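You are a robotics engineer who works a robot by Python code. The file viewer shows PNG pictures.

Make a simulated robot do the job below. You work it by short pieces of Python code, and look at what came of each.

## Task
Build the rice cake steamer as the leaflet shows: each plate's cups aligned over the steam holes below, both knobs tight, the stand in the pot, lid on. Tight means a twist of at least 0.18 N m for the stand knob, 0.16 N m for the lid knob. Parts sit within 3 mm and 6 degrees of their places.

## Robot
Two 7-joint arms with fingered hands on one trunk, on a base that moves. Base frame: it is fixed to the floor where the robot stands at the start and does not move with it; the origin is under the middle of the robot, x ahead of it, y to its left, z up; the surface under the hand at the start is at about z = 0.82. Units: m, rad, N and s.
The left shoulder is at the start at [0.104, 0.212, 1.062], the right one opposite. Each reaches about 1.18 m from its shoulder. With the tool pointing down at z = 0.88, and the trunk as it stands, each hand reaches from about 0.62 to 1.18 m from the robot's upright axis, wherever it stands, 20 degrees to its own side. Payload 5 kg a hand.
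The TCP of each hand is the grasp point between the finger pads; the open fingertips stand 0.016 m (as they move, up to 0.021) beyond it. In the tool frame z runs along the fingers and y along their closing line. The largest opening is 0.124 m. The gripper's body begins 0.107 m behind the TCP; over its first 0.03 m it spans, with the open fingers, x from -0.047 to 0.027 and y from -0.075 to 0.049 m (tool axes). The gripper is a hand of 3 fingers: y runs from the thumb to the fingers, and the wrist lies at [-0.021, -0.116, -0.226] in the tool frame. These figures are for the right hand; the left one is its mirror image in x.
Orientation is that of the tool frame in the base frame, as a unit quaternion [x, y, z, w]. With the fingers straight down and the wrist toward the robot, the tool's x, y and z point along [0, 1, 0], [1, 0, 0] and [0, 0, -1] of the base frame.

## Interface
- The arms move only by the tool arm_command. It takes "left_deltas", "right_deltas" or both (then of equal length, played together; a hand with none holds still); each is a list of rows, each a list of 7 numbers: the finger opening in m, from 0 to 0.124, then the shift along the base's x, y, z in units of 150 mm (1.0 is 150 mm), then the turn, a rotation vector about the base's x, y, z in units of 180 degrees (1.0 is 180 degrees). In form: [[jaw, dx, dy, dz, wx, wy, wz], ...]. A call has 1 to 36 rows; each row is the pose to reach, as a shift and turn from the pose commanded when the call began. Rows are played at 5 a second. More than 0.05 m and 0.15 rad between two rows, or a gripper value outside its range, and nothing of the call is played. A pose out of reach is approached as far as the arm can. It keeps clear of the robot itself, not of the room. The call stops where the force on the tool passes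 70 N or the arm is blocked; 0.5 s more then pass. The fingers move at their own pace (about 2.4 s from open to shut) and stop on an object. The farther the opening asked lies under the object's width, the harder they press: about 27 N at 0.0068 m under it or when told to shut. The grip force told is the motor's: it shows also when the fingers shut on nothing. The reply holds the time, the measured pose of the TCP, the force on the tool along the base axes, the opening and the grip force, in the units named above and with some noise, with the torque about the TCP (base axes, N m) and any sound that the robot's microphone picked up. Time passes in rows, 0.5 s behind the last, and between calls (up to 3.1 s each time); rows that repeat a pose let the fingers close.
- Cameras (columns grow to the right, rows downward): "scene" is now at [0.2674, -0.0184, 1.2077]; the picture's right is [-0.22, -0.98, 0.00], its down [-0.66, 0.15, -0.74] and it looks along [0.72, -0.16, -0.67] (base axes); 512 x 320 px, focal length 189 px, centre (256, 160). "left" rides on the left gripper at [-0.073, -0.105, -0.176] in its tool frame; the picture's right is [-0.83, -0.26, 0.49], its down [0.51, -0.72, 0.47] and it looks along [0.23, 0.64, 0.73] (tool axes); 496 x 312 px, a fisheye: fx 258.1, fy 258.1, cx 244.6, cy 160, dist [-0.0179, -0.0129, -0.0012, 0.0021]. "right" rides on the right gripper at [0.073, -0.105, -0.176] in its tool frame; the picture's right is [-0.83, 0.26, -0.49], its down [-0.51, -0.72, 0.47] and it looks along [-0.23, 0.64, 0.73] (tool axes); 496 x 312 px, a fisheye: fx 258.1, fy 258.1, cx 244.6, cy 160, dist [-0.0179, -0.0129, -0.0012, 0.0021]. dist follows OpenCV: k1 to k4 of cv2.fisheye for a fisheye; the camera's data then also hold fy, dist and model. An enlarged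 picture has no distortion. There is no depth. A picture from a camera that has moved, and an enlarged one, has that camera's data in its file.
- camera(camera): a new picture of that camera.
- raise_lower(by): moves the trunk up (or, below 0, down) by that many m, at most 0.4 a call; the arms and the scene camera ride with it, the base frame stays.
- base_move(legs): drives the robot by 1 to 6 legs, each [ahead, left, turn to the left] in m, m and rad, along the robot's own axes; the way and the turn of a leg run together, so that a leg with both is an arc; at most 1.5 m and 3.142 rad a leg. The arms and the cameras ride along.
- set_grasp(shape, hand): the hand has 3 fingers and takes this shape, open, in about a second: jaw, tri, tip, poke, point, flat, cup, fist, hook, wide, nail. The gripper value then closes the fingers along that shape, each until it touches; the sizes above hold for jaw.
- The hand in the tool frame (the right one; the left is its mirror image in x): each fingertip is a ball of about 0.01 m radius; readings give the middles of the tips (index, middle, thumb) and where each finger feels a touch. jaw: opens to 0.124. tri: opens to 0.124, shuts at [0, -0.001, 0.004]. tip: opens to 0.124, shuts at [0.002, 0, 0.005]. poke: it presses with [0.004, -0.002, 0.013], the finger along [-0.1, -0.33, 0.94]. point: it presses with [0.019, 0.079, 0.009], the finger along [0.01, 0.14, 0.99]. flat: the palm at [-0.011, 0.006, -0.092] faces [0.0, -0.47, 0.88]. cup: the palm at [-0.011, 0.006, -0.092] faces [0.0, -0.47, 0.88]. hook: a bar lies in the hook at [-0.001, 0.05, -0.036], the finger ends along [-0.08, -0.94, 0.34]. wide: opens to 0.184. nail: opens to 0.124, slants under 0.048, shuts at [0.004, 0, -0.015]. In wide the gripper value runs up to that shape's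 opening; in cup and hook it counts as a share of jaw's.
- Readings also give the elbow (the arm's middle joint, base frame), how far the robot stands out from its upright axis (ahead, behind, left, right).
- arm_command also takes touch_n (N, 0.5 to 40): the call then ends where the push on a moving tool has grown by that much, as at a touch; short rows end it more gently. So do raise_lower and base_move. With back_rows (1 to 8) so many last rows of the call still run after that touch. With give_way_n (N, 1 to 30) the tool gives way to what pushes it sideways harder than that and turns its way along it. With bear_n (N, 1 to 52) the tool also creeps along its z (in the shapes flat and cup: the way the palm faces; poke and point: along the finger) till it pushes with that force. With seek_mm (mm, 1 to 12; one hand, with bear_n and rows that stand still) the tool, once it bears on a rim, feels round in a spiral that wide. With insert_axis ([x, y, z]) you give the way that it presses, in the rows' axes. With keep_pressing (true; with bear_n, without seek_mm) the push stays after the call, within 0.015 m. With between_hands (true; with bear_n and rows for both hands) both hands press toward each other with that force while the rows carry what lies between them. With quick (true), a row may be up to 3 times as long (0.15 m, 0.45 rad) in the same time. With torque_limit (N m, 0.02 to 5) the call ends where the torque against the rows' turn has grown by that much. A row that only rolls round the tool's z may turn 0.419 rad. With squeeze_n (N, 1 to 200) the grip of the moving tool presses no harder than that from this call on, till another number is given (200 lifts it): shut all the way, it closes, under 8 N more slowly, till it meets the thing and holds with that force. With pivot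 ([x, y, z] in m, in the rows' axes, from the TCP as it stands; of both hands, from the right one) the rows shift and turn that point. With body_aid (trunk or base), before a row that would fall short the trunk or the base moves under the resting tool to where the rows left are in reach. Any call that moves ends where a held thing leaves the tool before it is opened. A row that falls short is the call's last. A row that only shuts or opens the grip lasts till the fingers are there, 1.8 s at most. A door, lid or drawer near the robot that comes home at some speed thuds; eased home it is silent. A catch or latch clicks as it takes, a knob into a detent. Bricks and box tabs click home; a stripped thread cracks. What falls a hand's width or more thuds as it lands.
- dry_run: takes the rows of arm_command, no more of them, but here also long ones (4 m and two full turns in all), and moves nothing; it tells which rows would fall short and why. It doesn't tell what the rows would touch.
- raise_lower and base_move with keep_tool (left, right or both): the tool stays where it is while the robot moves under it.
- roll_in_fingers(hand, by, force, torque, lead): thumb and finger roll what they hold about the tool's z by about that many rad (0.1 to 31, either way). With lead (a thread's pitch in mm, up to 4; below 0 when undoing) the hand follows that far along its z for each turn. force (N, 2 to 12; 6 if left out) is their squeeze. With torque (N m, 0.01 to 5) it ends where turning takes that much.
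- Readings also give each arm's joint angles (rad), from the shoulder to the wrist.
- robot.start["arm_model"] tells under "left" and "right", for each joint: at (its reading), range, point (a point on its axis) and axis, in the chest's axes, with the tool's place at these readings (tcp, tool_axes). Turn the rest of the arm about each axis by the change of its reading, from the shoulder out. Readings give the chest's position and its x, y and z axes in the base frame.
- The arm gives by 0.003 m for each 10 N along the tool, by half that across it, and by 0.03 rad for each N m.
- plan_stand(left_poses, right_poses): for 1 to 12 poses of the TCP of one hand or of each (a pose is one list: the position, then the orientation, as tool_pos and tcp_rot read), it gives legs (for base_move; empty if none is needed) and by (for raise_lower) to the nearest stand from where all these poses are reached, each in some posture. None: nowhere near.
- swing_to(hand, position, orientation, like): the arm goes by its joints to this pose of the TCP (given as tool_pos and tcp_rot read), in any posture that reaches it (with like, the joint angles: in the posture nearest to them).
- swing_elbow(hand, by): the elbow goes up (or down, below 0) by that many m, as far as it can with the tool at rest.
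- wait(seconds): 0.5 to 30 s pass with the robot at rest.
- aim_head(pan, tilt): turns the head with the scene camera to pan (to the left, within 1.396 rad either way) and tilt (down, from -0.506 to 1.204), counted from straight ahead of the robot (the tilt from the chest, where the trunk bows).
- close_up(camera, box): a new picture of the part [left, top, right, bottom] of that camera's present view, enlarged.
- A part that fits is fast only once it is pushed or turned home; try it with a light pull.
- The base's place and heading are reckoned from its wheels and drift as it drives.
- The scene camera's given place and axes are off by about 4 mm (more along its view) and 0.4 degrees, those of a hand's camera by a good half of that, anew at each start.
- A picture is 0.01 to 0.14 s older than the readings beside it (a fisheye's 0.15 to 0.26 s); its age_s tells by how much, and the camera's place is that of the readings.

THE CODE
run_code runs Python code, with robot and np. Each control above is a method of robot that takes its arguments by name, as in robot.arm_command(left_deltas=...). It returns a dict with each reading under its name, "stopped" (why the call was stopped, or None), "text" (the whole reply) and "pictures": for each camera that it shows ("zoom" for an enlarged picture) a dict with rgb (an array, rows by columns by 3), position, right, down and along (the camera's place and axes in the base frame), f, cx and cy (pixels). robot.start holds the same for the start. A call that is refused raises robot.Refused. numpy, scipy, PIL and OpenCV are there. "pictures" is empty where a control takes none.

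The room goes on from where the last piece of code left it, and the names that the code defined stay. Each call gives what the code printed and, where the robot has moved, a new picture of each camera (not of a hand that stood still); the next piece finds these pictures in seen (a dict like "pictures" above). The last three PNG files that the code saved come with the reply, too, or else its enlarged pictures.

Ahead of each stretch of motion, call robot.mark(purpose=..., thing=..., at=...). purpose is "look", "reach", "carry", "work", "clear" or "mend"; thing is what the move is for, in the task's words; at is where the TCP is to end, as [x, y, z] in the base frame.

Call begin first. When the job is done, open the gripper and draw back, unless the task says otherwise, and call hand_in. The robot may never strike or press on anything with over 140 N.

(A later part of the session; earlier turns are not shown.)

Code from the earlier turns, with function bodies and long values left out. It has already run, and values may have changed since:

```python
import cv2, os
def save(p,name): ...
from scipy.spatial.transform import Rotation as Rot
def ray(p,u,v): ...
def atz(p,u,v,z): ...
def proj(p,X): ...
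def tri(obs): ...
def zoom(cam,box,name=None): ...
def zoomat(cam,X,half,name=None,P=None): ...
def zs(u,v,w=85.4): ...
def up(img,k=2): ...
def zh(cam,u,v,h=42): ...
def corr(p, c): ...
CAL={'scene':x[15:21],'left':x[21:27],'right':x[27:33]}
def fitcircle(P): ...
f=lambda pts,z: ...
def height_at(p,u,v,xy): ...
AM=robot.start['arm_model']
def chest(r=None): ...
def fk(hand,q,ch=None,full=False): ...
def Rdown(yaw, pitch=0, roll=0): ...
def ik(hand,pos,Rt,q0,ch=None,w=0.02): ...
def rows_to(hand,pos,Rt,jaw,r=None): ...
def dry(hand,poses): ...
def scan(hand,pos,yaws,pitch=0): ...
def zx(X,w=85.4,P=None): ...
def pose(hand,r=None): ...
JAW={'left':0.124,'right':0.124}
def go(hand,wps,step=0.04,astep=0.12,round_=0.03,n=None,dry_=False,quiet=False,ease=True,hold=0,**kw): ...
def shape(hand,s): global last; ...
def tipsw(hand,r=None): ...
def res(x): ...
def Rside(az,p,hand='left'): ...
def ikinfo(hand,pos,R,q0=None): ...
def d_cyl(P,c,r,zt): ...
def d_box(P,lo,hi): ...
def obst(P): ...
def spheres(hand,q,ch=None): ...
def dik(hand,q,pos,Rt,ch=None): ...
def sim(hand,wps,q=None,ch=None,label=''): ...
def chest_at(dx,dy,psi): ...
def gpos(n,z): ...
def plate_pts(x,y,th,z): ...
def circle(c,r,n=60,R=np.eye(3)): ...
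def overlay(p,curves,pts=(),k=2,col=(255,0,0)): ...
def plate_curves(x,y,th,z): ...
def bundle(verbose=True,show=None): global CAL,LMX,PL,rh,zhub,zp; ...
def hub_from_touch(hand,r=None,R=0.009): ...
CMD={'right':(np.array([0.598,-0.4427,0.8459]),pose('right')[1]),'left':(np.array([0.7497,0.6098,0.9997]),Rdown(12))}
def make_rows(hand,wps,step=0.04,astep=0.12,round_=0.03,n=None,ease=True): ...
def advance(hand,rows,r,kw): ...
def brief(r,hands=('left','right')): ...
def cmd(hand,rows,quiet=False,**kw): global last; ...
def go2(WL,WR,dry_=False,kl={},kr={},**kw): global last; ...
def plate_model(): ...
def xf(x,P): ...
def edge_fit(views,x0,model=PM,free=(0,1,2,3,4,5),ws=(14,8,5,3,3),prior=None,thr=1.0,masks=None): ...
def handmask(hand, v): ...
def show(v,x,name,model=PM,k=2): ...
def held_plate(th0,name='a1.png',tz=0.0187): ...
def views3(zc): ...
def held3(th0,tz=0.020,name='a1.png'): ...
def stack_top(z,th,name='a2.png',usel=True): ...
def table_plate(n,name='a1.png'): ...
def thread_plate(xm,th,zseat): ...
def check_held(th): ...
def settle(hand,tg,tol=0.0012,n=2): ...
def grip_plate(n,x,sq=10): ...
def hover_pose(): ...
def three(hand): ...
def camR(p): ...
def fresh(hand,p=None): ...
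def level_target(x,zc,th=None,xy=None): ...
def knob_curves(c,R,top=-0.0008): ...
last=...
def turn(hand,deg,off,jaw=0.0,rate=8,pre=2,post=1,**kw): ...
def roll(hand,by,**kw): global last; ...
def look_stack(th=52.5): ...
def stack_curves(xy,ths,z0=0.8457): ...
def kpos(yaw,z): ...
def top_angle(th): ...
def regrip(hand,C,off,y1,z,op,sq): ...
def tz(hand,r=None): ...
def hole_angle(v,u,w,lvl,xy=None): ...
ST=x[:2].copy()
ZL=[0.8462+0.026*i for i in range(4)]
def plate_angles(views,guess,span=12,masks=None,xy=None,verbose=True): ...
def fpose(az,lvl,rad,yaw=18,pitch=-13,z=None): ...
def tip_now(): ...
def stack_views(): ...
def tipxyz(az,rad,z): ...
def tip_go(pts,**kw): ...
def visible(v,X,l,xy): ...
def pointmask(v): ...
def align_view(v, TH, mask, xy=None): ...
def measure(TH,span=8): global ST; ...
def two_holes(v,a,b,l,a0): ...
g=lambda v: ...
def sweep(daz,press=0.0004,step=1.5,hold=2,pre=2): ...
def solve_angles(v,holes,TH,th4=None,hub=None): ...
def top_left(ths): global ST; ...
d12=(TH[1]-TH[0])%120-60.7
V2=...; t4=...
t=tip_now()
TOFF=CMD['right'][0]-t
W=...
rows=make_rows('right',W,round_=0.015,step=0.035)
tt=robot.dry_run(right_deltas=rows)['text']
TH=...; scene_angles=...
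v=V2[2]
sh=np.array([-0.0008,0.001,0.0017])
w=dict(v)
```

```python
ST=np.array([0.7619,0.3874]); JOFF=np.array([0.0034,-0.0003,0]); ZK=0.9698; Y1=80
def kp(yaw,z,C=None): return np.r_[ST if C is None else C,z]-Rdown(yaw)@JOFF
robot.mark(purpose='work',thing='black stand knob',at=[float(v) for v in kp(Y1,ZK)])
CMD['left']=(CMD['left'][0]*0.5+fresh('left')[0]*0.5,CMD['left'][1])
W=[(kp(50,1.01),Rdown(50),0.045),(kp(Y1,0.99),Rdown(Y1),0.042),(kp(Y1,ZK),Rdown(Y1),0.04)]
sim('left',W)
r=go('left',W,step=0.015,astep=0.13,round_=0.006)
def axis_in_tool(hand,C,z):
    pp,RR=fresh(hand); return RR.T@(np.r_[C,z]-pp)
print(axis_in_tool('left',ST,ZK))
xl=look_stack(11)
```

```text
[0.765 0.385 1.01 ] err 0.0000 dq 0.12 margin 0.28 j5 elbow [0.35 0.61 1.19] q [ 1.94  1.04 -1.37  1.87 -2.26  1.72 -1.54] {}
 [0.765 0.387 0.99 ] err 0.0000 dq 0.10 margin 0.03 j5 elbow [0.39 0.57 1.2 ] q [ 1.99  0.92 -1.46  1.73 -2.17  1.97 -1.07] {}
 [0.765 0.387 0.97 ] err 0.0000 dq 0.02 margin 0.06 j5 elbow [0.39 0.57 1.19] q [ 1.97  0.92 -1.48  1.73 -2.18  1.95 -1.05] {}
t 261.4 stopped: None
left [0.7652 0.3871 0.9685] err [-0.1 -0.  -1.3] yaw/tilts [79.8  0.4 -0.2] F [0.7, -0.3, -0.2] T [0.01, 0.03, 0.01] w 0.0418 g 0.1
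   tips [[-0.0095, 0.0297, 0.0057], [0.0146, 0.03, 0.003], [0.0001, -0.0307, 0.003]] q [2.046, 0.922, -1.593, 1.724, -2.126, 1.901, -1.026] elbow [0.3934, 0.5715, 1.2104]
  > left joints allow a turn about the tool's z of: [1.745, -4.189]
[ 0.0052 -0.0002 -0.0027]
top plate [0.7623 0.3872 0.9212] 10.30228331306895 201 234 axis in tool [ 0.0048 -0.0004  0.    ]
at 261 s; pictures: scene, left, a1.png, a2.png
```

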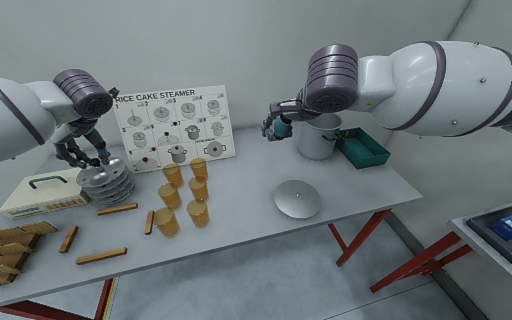

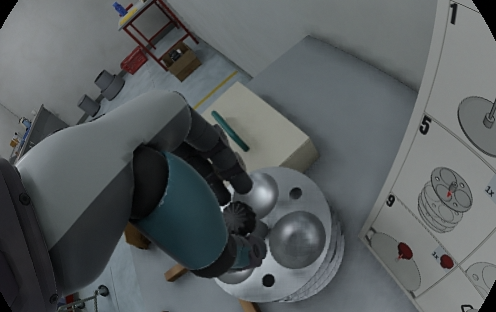

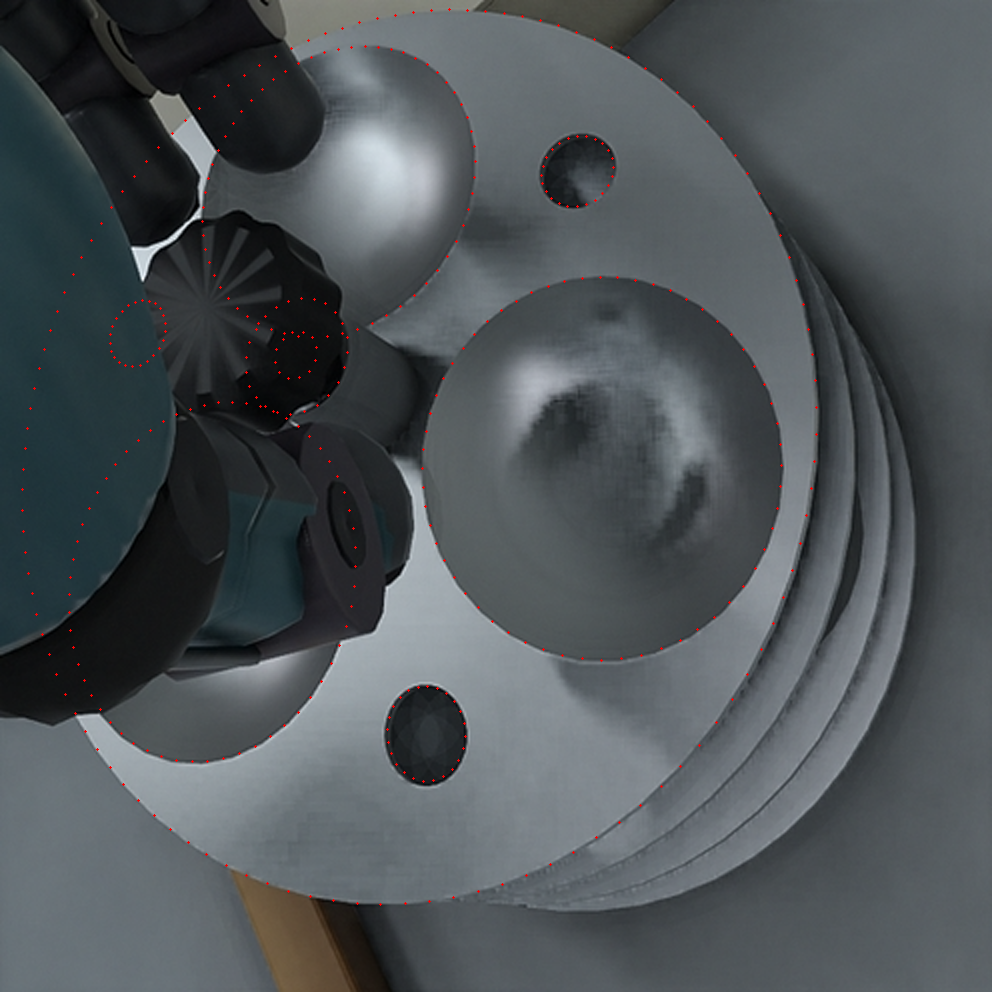

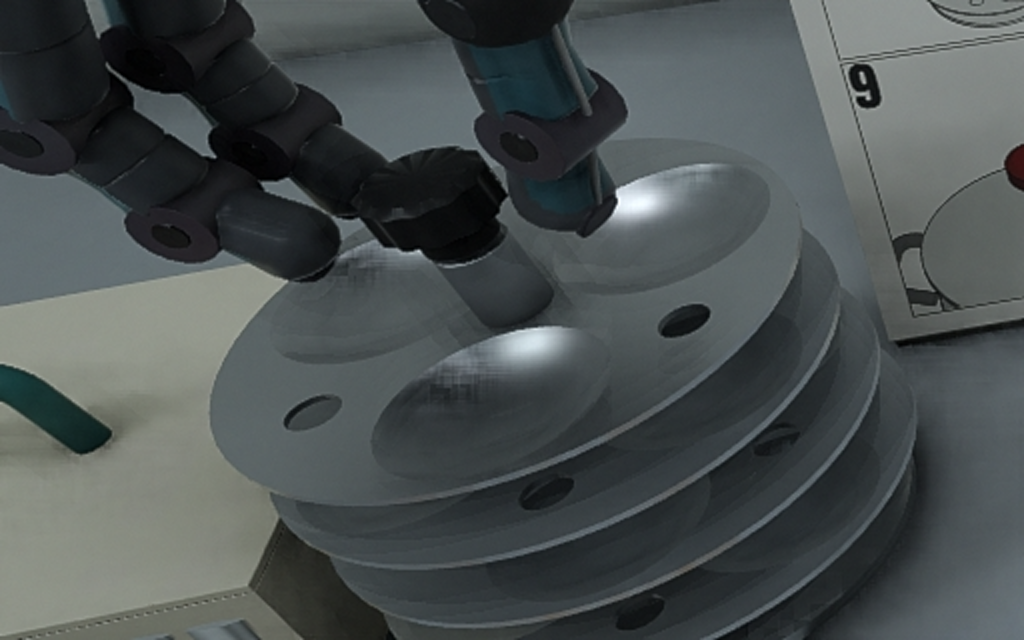

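```python
r=cmd('left',[[0.0,0,0,0,0,0,0]]*2,squeeze_n=14)
r=go('left',[(CMD['left'][0]+[0,0,0.002],None)],n=3,ease=False,hold=3)
```

```text
t 263.2 stopped: None
left [0.7656 0.3873 0.9685] err [ 0.3  0.2 -1.3] yaw/tilts [79.8  0.4 -0.2] F [1.7, -0.3, -0.1] T [0.01, -0.02, -0.01] w 0.022 g 9.4
   tips [[-0.0085, 0.0151, 0.0043], [0.0162, 0.0191, 0.0051], [-0.0002, -0.0239, 0.0025]] q [2.046, 0.92, -1.593, 1.724, -2.126, 1.901, -1.028] elbow [0.3934, 0.5715, 1.2104]
  > left_mean force: [-0.02, 0.02, -0.13]
  > left_touch: [[-0.0043, 0.0096, 0.0059], [0.0123, 0.0119, 0.0052], [0.0009, -0.0152, 0.0023]]
  > right_mean force: [0.14, -0.14, -0.03]
  > left joints allow a turn about the tool's z of: [1.745, -4.189]
t 264.7 stopped: None
left [0.7652 0.3878 0.9678] err [-0.1  0.7 -4. ] yaw/tilts [79.8  0.4 -0.2] F [0.1, 0.4, -4.3] T [0.07, 0.01, -0.02] w 0.0197 g 14.0
   tips [[-0.0094, 0.0147, 0.0034], [0.0154, 0.0185, 0.0053], [0.0002, -0.0229, 0.0037]] q [2.047, 0.92, -1.593, 1.723, -2.128, 1.902, -1.028] elbow [0.3934, 0.5715, 1.2104]
  > left_mean force: [0.03, -0.08, -3.05]
  > left_touch: [[-0.0039, 0.0087, 0.0035], [0.0117, 0.0117, 0.0055], [0.0013, -0.0144, 0.0027]]
  > right_mean force: [-0.08, -0.25, -0.08]
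  > left joints allow a turn about the tool's z of: [1.745, -4.189]
at 265 s; pictures: scene, left
```

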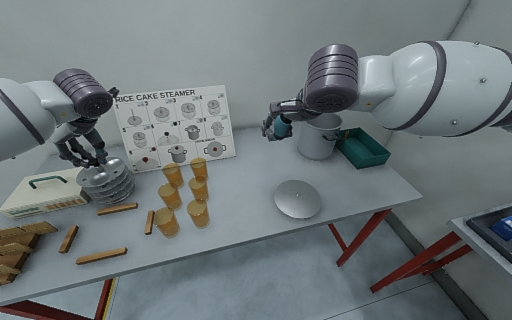

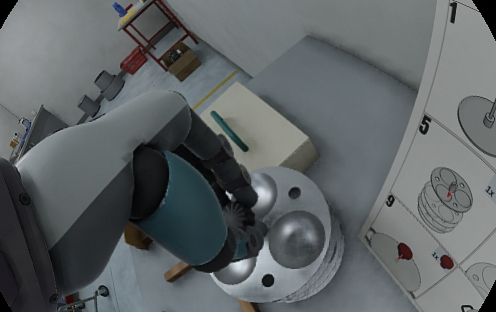

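```python
def yaw_of(R): return np.degrees(np.arctan2(R[1,1],R[0,1]))
def arc_rows(hand,deg,off,dz=0,jaw=0.0,dxy=(0,0),astep=0.145):
    p0,Rc=CMD[hand]; piv=p0+Rc@off; W=[]
    for f in np.linspace(0,1,7)[1:]:
        R=Rot.from_euler('z',deg*f,degrees=True).as_matrix()@Rc; W.append((piv+f*np.r_[dxy,0]+[0,0,dz*min(1,3*f)]-R@off,R,jaw))
    JAW[hand]=jaw; n=int(np.ceil(abs(np.radians(deg))/astep))+2
    return make_rows(hand,W,astep=astep,round_=0,n=n)
def cam_rel(th,save_=False):
    pl,Rl=fresh('left'); vl=corr(zoom('left',[205,165,345,305]),CAL['left']); best=None
    for d in [0,-12,-25]:
        x,n,N=edge_fit([vl],np.r_[(pl+Rl@JOFF)[:2],0.9232,0,0,np.radians(th+d)],free=(0,1,2,5),masks=[handmask('left',vl)])
        if best is None or n>best[1]: best=(x,n,N)
        if n>0.75*N and n>150: break
    x,n,N=best
    if save_: show(vl,x,'a1.png')
    return Rl.T@(np.r_[x[:2],pl[2]]-pl), pl[2]-x[2]+0.9238, np.degrees(x[5]), n/N, x[:2]
def free_stroke(dz=0.0):
    rows=arc_rows('left',-92,JOFF,dz); rows=[[0.0,0,0,0,0,0,0]]*2+rows if JAW_OPEN[0] else rows
    return cmd('left',rows,squeeze_n=14,torque_limit=0.15,quiet=True)
JAW_OPEN=[False]; th=10.4
r=free_stroke(dz=-0.0022)
ax,zt,th2,q,xy=cam_rel(th,True); print('t',r['time'],'F',r['left_force'],'T',r['left_ft_torque'],'w',r['left_gripper_width'],'axis',ax,'z',round(zt,4),'th',round(th2,1),q,xy)
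ST=xy.copy(); TH,xy,q=scene_angles(TH)
```

```text
t 267.8 F [0.1, -1.5, 0.5] T [0.02, -0.07, 0.02] w 0.0182 axis [0.006  0.0001 0.0001] z 0.9688 th 8.5 0.8411214953271028 [0.7635 0.3909]
scene xy [0.7619 0.3896] 137 243 angles [80.6  5.6 79.1  3.9] steps [45.  73.5 44.8]
at 268 s; pictures: scene, left, a1.png, a2.png
```

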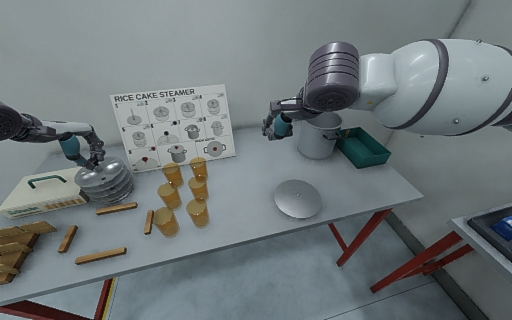

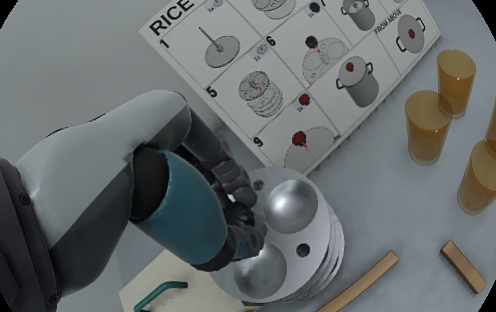

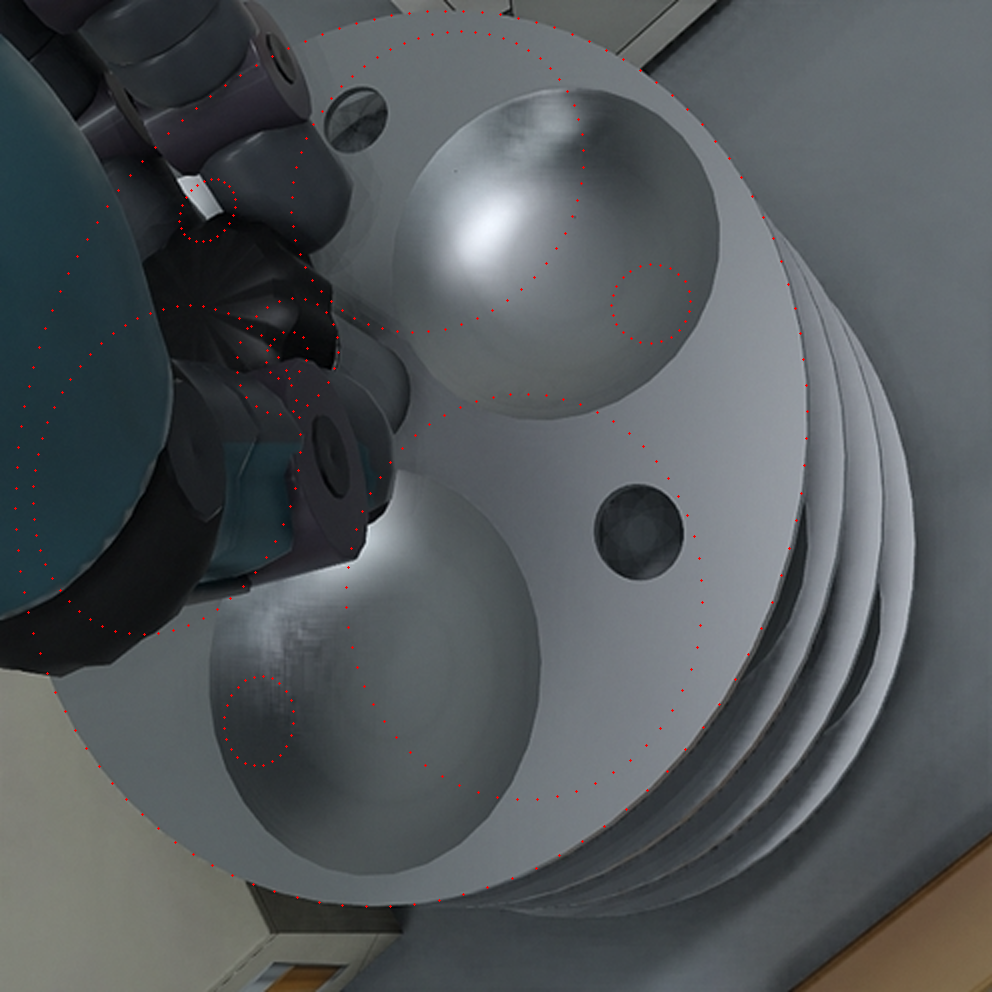

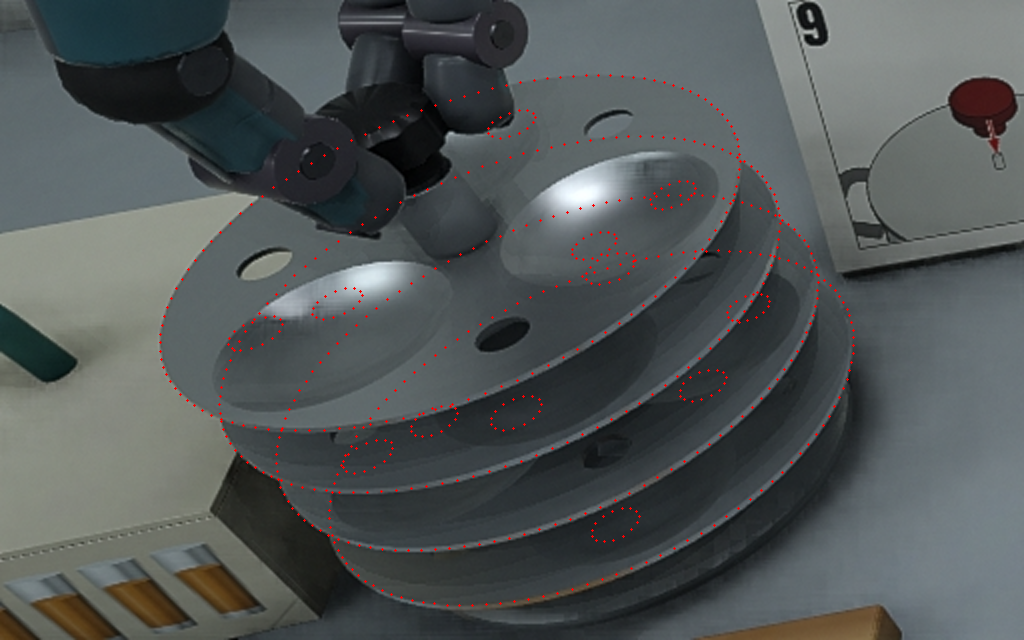

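```python
def scene_angles(TH0,search=(0,),span=8,xy0=None):
    vs=corr(zx([*ST,0.895],88),CAL['scene']); m=handmask('left',vs); best=None
    for d in search:
        x,n,N=edge_fit([vs],np.r_[ST,ZL[3],0,0,np.radians(TH0[3]+d)],free=(0,1,5),masks=[m])
        if best is None or n>best[1]: best=(x,n,N)
    x,n,N=best; t4=np.degrees(x[5])
    T=plate_angles([vs],[t4+60,t4,t4+60,t4],span=span,xy=x[:2],masks=[m],verbose=False); print('scene xy',x[:2],n,N,'angles',np.round(T,1),'steps',np.round(np.diff(T)%120,1))
    save(overlay(vs,stack_curves(x[:2],T,ZL[0])),'a2.png'); save(up(np.clip(vs['rgb']*1.6,0,255).astype(np.uint8)),'a3.png'); return T,x[:2],n/N
TH,xy,q=scene_angles([70,10,70,10],search=range(-60,1,8),span=14)
```

```text
scene xy [0.7625 0.39  ] 255 315 angles [ 28.8 -28.4  31.3 -30.2] steps [62.8 59.8 58.5]
at 268 s; pictures: a2.png, a3.png
```

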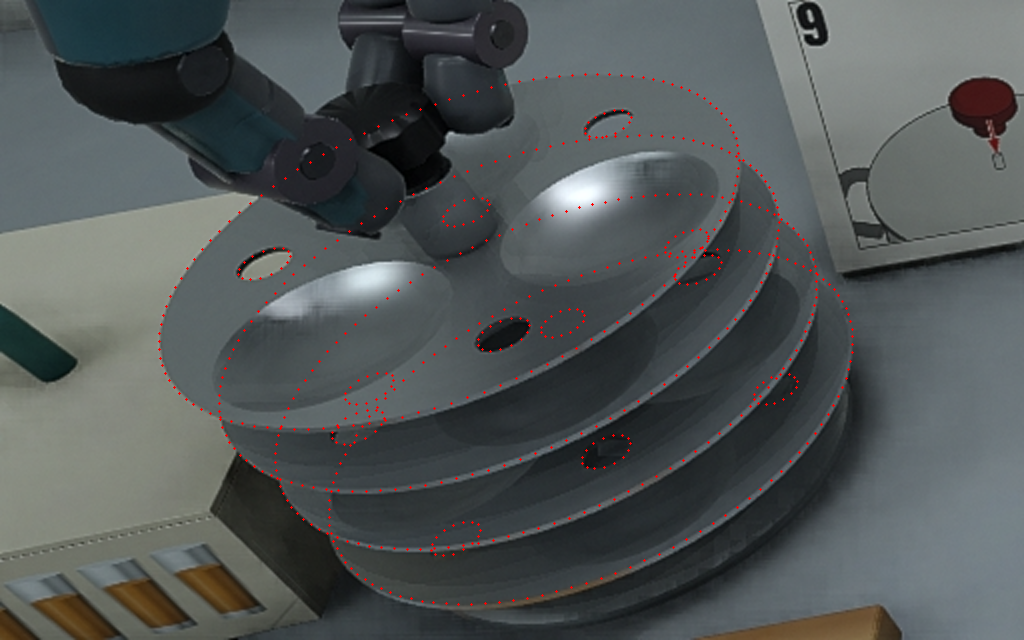

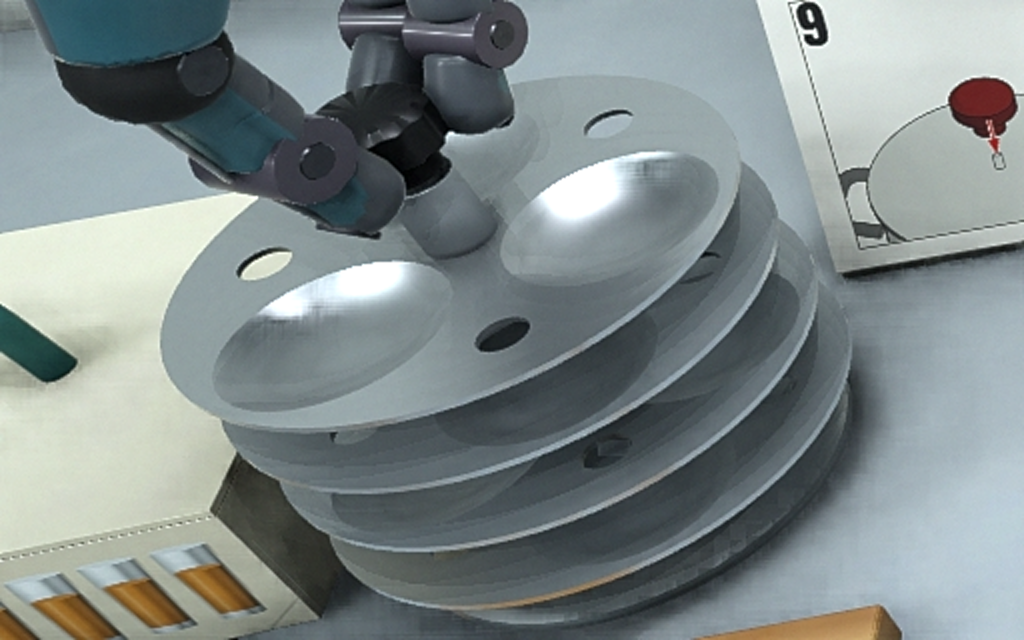

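```python
import inspect
print(cam_rel(-30.2,True))
TH=[28.8,-28.4,31.3,-30.2]
print(scene_angles(TH))
print(fresh('left'))
print({k:last[k] for k in last if k.startswith('left')})
```

```text
(array([ 0.0058, -0.    ,  0.0001]), np.float64(0.9685572587634558), np.float64(-30.01623318860897), 0.8374384236453202, array([0.7634, 0.3907]))
scene xy [0.7625 0.39  ] 253 316 angles [ 28.8 -28.5  31.3 -30.2] steps [62.8 59.8 58.5]
([np.float64(28.794020297394354), np.float64(-28.455979702605646), np.float64(31.294020297394354), np.float64(-30.205979702605646)], array([0.7625, 0.39  ]), 0.8006329113924051)
(array([0.7623, 0.3851, 0.9691]), array([[ 0.2025,  0.9793,  0.0038],
       [ 0.9792, -0.2025,  0.0087],
       [ 0.0093,  0.002 , -1.    ]]))
{'left_tool_pos': [0.7616, 0.3827, 0.9678], 'left_tcp_rot': [0.776, 0.63, 0.003, -0.002], 'left_force': [0.1, -1.5, 0.5], 'left_ft_torque': [0.02, -0.07, 0.02], 'left_gripper_width': 0.0182, 'left_grasp_force': 8.9, 'left_shape': 'jaw', 'left_fingertips': [[-0.008, 0.0138, 0.0051], [0.0161, 0.0183, 0.0056], [-0.0016, -0.0231, 0.0032]], 'left_touch': [[-0.004, 0.0082, 0.0051], [0.0132, 0.0113, 0.005], [0.0005, -0.0162, 0.0021]], 'left_joint angles': [2.077, 1.229, -1.625, 1.84, -1.89, 0.939, -2.632], 'left_elbow': [0.2693, 0.6485, 1.2152], "left joints allow a turn about the tool's z of": [0.175, -5.934]}
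at 268 s; pictures: a1.png, a2.png, a3.png
```

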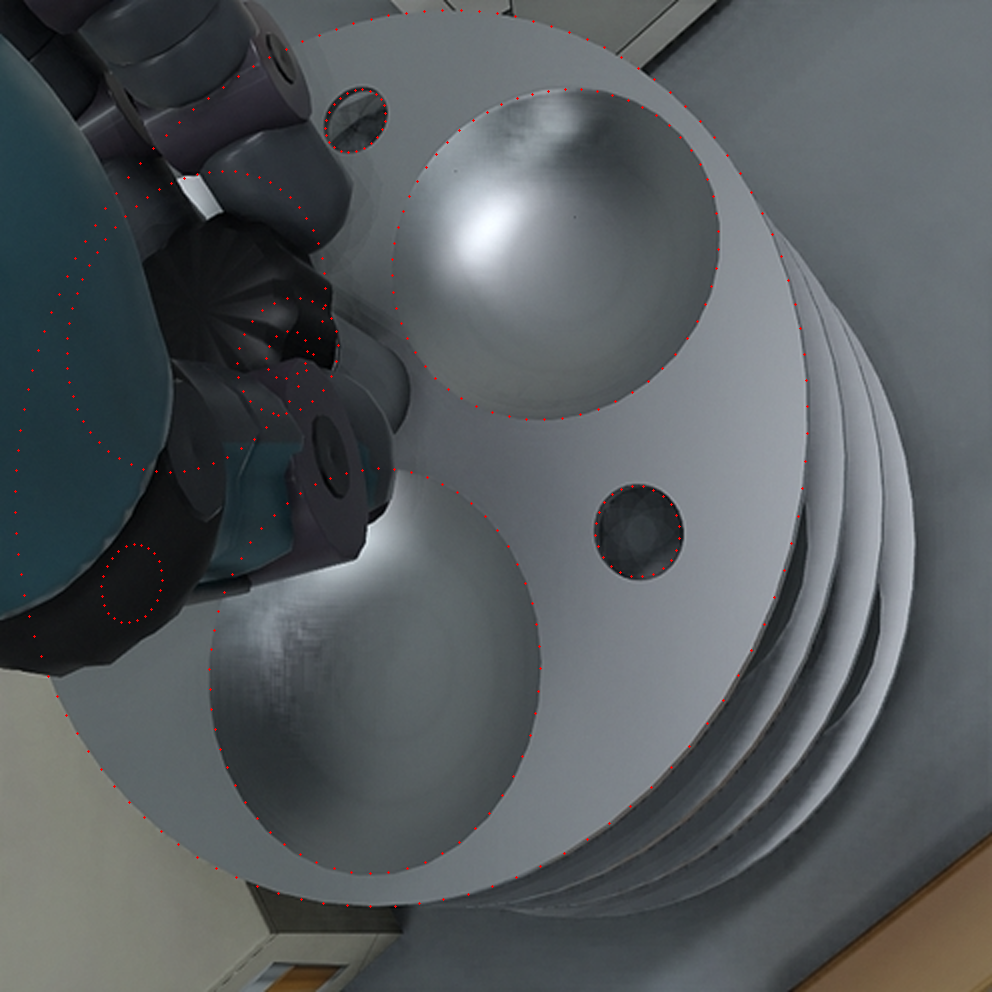

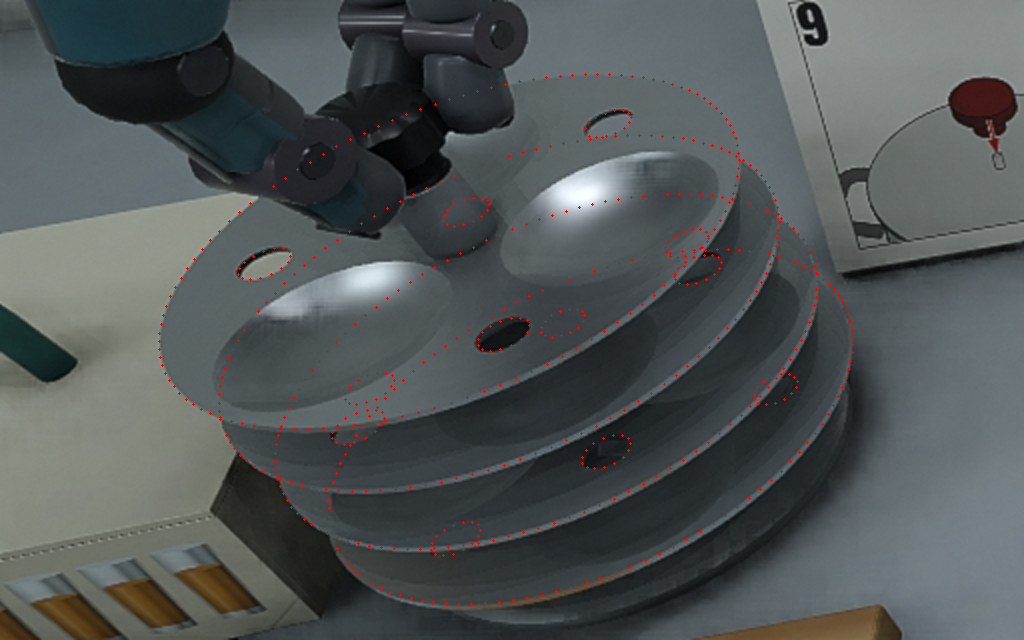

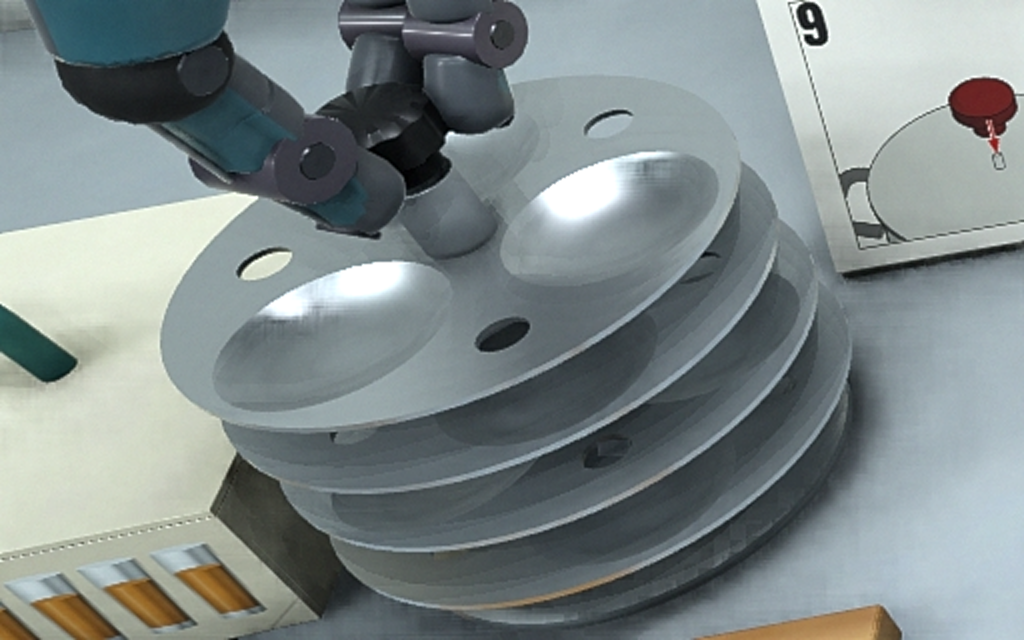

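```python
W=[(kp(y,0.969),Rdown(y)) for y in [20,50,80,100,120,140]]
q=sim('left',W)
c0=CMD['left']; j0=JAW['left']
for y1 in [100,120]:
    W=[(kp(y,0.969),Rdown(y),0.04) for y in np.linspace(-12,y1,7)[1:]]
    rows=make_rows('left',W,astep=0.14,round_=0); print(y1,len(rows),robot.dry_run(left_deltas=rows)['text'])
print(np.array(AM['left']['range']))
```

```text
[0.765 0.388 0.969] err 0.0001 dq 0.13 margin 0.50 j6 elbow [0.3  0.64 1.22] q [ 2.08  1.16 -1.63  1.9  -2.18  1.24 -1.94] {}
 [0.766 0.389 0.969] err 0.0000 dq 0.09 margin 0.41 j5 elbow [0.35 0.61 1.22] q [ 2.08  1.05 -1.63  1.86 -2.22  1.6  -1.45] {}
 [0.767 0.391 0.969] err 0.0000 dq 0.07 margin 0.11 j5 elbow [0.39 0.57 1.21] q [ 2.06  0.92 -1.6   1.72 -2.13  1.9  -1.02] {}
 [0.767 0.392 0.969] err 0.0000 dq 0.09 margin 0.03 j5 elbow [0.42 0.55 1.24] q [ 2.16  0.84 -1.74  1.6  -1.92  1.97 -0.71] {}
 [0.766 0.393 0.969] err 0.0000 dq 0.08 margin 0.04 j5 elbow [0.44 0.52 1.28] q [ 2.27  0.76 -1.92  1.46 -1.66  1.97 -0.42] {}
 [0.765 0.394 0.969] err 0.0000 dq 0.07 margin 0.04 j5 elbow [0.45 0.5  1.29] q [ 2.31  0.7  -2.03  1.32 -1.41  1.96 -0.16] {}
100 17 every row is in reach
left fingertips at the last pose, as now bent (base frame): [[0.774, 0.407, 0.963], [0.748, 0.407, 0.963], [0.772, 0.369, 0.964]]
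120 20 every row is in reach
left fingertips at the last pose, as now bent (base frame): [[0.768, 0.41, 0.963], [0.744, 0.401, 0.963], [0.779, 0.374, 0.964]]
[[-1.1519  2.9671]
 [-0.4014  2.5656]
 [-2.5656  2.5656]
 [ 0.0349  2.5133]
 [-2.8623  2.8623]
 [-2.0071  2.0071]
 [-3.002   3.002 ]]
at 268 s; pictures: scene
```

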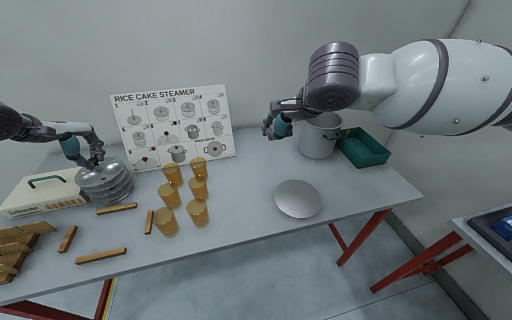

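```python
ST=np.array([0.7628,0.3903])
def back_swing(y1,z,op=0.04,lift=0.0):
    p0,Rc=CMD['left']; y0=np.degrees(np.arctan2(Rc[1,1],Rc[0,1]))
    W=[(kp(y,z)+[0,0,lift],Rdown(y),op) for y in np.linspace(y0,y1,5)[1:]]
    JAW['left']=op; rows=make_rows('left',W,astep=0.14,round_=0)
    r=cmd('left',[[op,0,0,0,0,0,0]]+rows,quiet=True)
    CMD['left']=(kp(y1,z),Rdown(y1))
    return r
def settle_close(th,z,sq=14):
    a,zt,t4,qq,xy=cam_rel(th); print('before close: axis in tool',np.round(a*1000,1),'true z',round(zt,4),'top',round(t4,1),'q',round(qq,2),xy)
    if qq<0.55: print('poor fit'); return None
    R=CMD['left'][1]; d=R@(np.r_[a[:2]-JOFF[:2],0]); d[2]=z-zt
    if np.abs(d).max()>0.008: print('large correction',d); return None
    if np.abs(d).max()<0.0008: d[:]=0
    rows=[[0.04,*(d/0.15),0,0,0]]*(1 if np.abs(d).max()>0.0015 else 0)+[[0.0,*(d/0.15),0,0,0]]*2
    rows=[[float(x) for x in w] for w in rows]
    r=cmd('left',rows,squeeze_n=sq,quiet=True); print('corr',np.round(d*1000,1),'touch',r['left_touch'],'w',r['left_gripper_width'],'F',r['left_force'])
    return r
robot.mark(purpose='work',thing='stand knob',at=[float(x) for x in kp(80,0.9688)])
back_swing(80,0.9692)
r=settle_close(-30,0.9686)
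```

```text
before close: axis in tool [6.  0.4 0. ] true z 0.9683 top -30.6 q 0.86 [0.7602 0.3903]
corr [-2.5  1.1  0.3] touch [[-0.0051, 0.009, 0.0047], [0.0098, 0.0114, 0.0046], [0.0017, -0.0155, 0.0031]] w 0.0197 F [-0.3, 0.0, -0.8]
at 274 s; pictures: scene, left, 526_zoom.png
```

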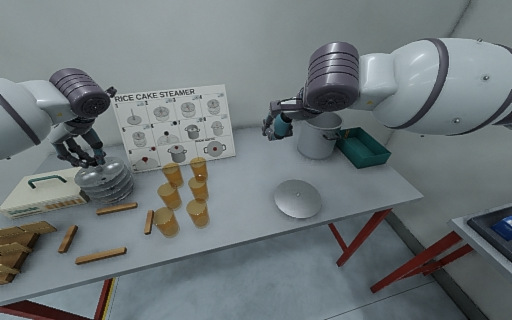

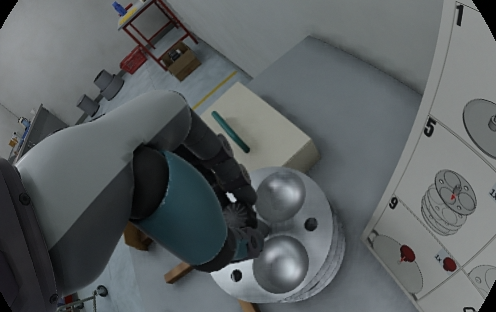

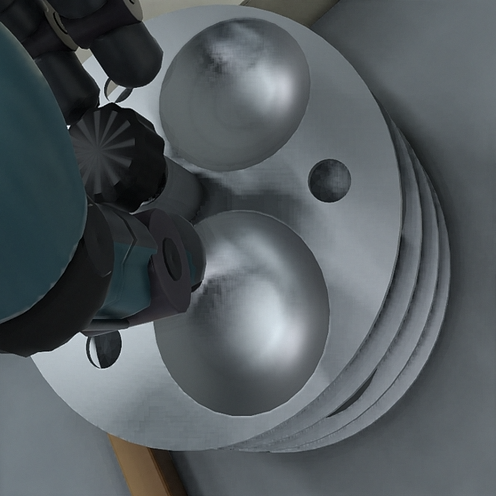

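```python
a,zt,t4,qq,xy=cam_rel(-30); print(a,zt,t4,qq,xy)
off=np.r_[a[:2],0]
r=turn('left',-92,off,rate=8,pre=2,post=1,bear_n=6,torque_limit=0.25)
print(r['text'][-600:])
print(cam_rel(-30))
TH,xy,qq=scene_angles(TH,search=range(-60,10,10))
```

```text
[ 0.0036 -0.0016  0.    ] 0.9682187006176997 -30.63627075263102 0.8181818181818182 [0.761  0.3901]
t 278.1 stopped: None
left [0.7618 0.3861 0.9671] err [0. 0. 0.] yaw/tilts [-11.9  -0.2   0.3] F [2.2, -1.3, 5.3] T [-0.01, 0.01, 0.0] w 0.0172 g 13.9
   tips [[-0.0091, 0.0155, 0.0055], [0.0159, 0.0156, 0.0045], [0.0002, -0.023, 0.0033]] q [2.033, 1.23, -1.578, 1.833, -1.888, 0.946, -2.648] elbow [0.27, 0.6537, 1.2099]
  > left_touch: [[-0.0049, 0.0093, 0.0046], [0.011, 0.0105, 0.0053], [0.0007, -0.0151, 0.0032]]
  > left joints allow a turn about the tool's z of: [0.175, -5.934]
sp_force: 0.0
right_shape: point
right_fingertips: [[0.0188, 0.0782, -0.0003], [-0.0128, -0.0083, -0.0705], [0.0237, 0.0373, -0.0326]]
right_joint angles: [2.131, 1.084, -1.515, 2.321, -2.07, 1.375, -1.941]
right_elbow: [0.3321, -0.6152, 1.238]
left joints allow a turn about the tool's z of: [0.175, -5.934]
trunk travel left (down, up): [-0.413, 0.15]
robot x, y, heading: [0.001, -0.0022, -0.001]
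stands out: [0.832, 0.267, 0.73, 0.694]
chest position: [0.058, 0.0003, 1.2279]
chest axes: [[0.8764, 0.0001, -0.4815], [0.0001, 1.0, 0.0005], [0.4815, -0.0005, 0.8764]]
head pan, tilt: [-0.222, 0.74]
(array([0.0035, 0.    , 0.    ]), np.float64(0.9667697603814104), np.float64(-30.90414310806119), 0.8118811881188119, array([0.7627, 0.3914]))
scene xy [0.7621 0.3901] 252 324 angles [ 28.6 -28.7  31.1 -30.4] steps [62.8 59.8 58.5]
at 278 s; pictures: scene, left, a2.png, a3.png
```

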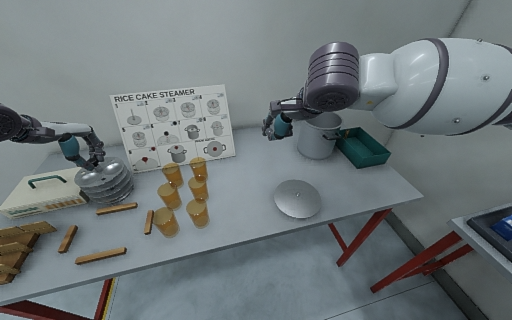

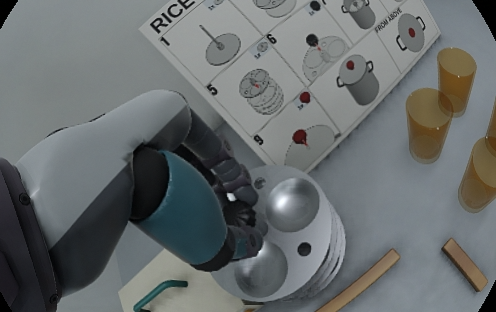

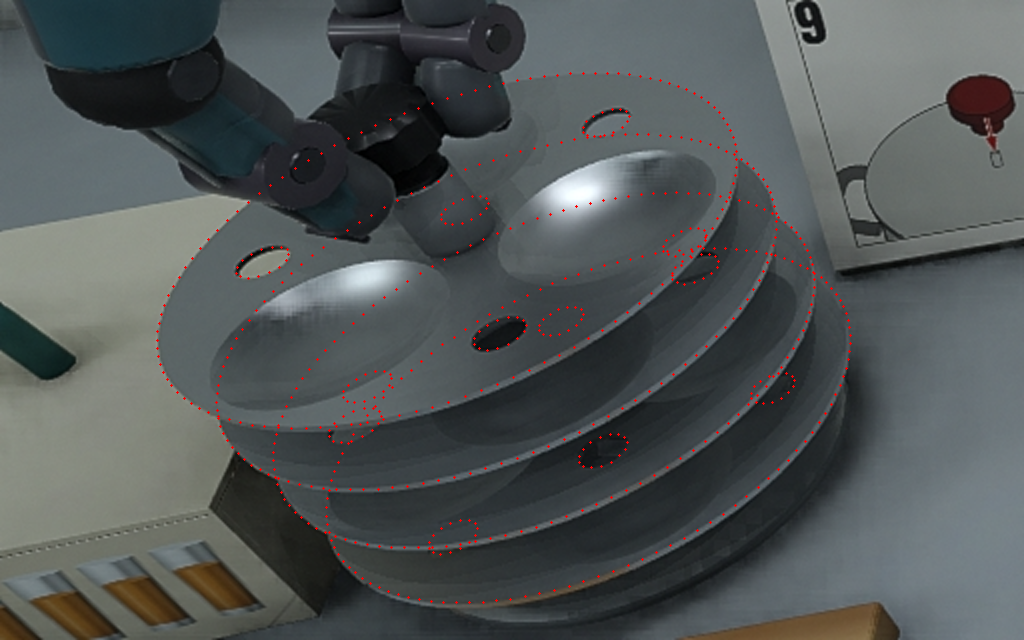

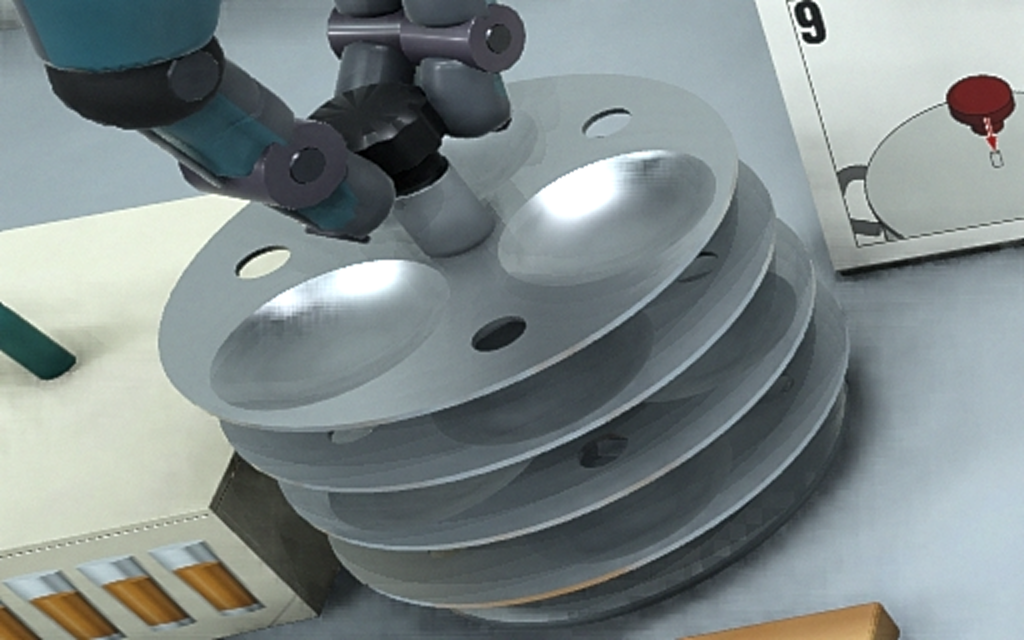

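```python
def stroke(z,bear=6,sq=14,tl=0.25,deg=-92,prev_bear=6,rate=8):
    global TH,ST
    p,R=fresh('left'); CMD['left']=(CMD['left'][0]*[1,1,0]+[0,0,p[2]-0.0003*prev_bear],CMD['left'][1])
    back_swing(80,z+0.0004)
    r=settle_close(TH[3],z,sq)
    if r is None: return None
    T=r['left_touch']
    if any(t is None for t in T) or min(t[2] for t in T)<0.0005 or r['left_gripper_width']<0.015: print('grip doubtful'); return None
    a,zt,t4,qq,xy=cam_rel(TH[3]); 
    r=turn('left',deg,np.r_[a[:2],0],rate=rate,pre=2,post=1,bear_n=bear,torque_limit=tl,quiet=True)
    print('F',r['left_force'],'T',r['left_ft_torque'],'yaw',round(yaw_of(pose('left',r)[1]),1),'touch',r['left_touch'])
    return r
ST=np.array([0.7612,0.3903])
for i in range(2):
    th0=TH[3]
    r=stroke(0.9684-0.0002*i)
    if r is None: break
    TH,xy,qq=scene_angles(TH,search=range(-60,10,10))
    if r['stopped'] or abs(TH[3]-th0)>3 or abs(r['left_ft_torque'][2])>0.06: break
```

```text
before close: axis in tool [ 2.8 -0.2 -0. ] true z 0.9662 top -30.7 q 0.83 [0.7618 0.3897]
corr [ 0.6 -0.   2.2] touch [[-0.0029, 0.0098, 0.0041], [0.0107, 0.0126, 0.0047], [0.0015, -0.0157, 0.0007]] w 0.0233 F [-1.3, 0.2, 0.3]
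F [1.0, -3.0, 5.8] T [0.02, -0.05, 0.01] yaw -11.9 touch [[-0.0047, 0.0105, 0.0044], [0.0121, 0.0124, 0.0044], [0.0012, -0.0141, 0.002]]
scene xy [0.7619 0.3902] 247 318 angles [ 28.5 -28.7  31.  -30.5] steps [62.8 59.8 58.5]
before close: axis in tool [ 4.1 -1.  -0. ] true z 0.9688 top -30.7 q 0.85 [0.7612 0.3913]
corr [0. 0. 0.] touch [[-0.0044, 0.0096, 0.0047], [0.0108, 0.0106, 0.0052], [0.0007, -0.0159, 0.0008]] w 0.0211 F [0.0, 0.2, -0.5]
F [0.1, -1.2, 5.6] T [0.02, -0.04, 0.03] yaw -12.3 touch [[-0.0045, 0.0085, 0.0048], [0.0109, 0.011, 0.0049], [0.0012, -0.0156, 0.0024]]
scene xy [0.7619 0.3901] 249 321 angles [ 28.4 -28.9  30.9 -30.6] steps [62.8 59.8 58.5]
at 300 s; pictures: scene, a2.png, a3.png
```

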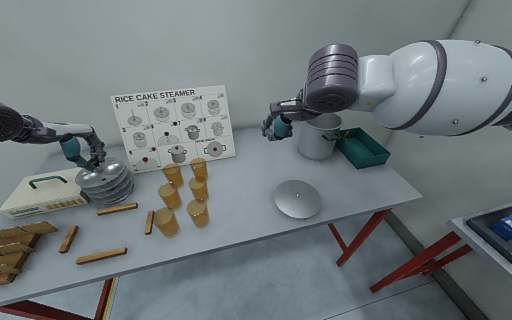

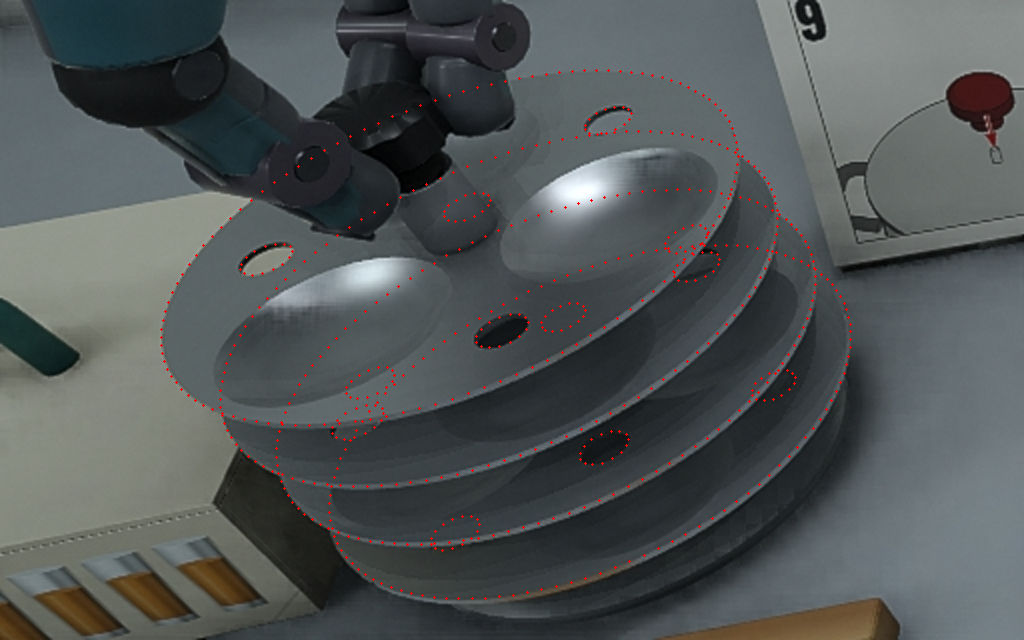

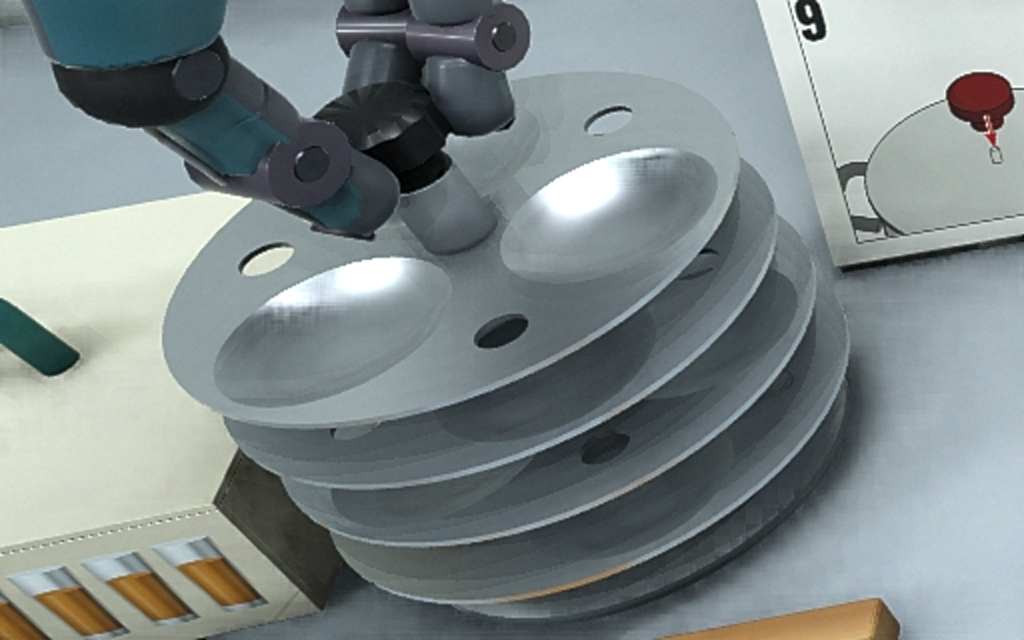

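```python
from PIL import Image
def gapview(name='a1.png'):
    acc=None
    for i in range(4):
        vs=corr(zx([*ST,0.95],85.4),CAL['scene']); im=vs['rgb'].astype(float); acc=im if acc is None else acc+im
    im=acc/4; u,v=proj(vs,[*ST,0.95])[0]; u=int(u); v=int(v)
    c=im[max(0,v-60):v+50,u-70:u+70]; c=(np.clip(c/160,0,1)**0.5*255).astype(np.uint8)
    Image.fromarray(c).resize((c.shape[1]*7,c.shape[0]*7),Image.BICUBIC).save(name)
gapview()
vl=zoom('left',[215,185,275,245]); Image.fromarray((np.clip(vl['rgb']/160,0,1)**0.5*255).astype(np.uint8)).resize((900,900)).save('a2.png')
```

```text
at 300 s; pictures: a1.png, a2.png
```

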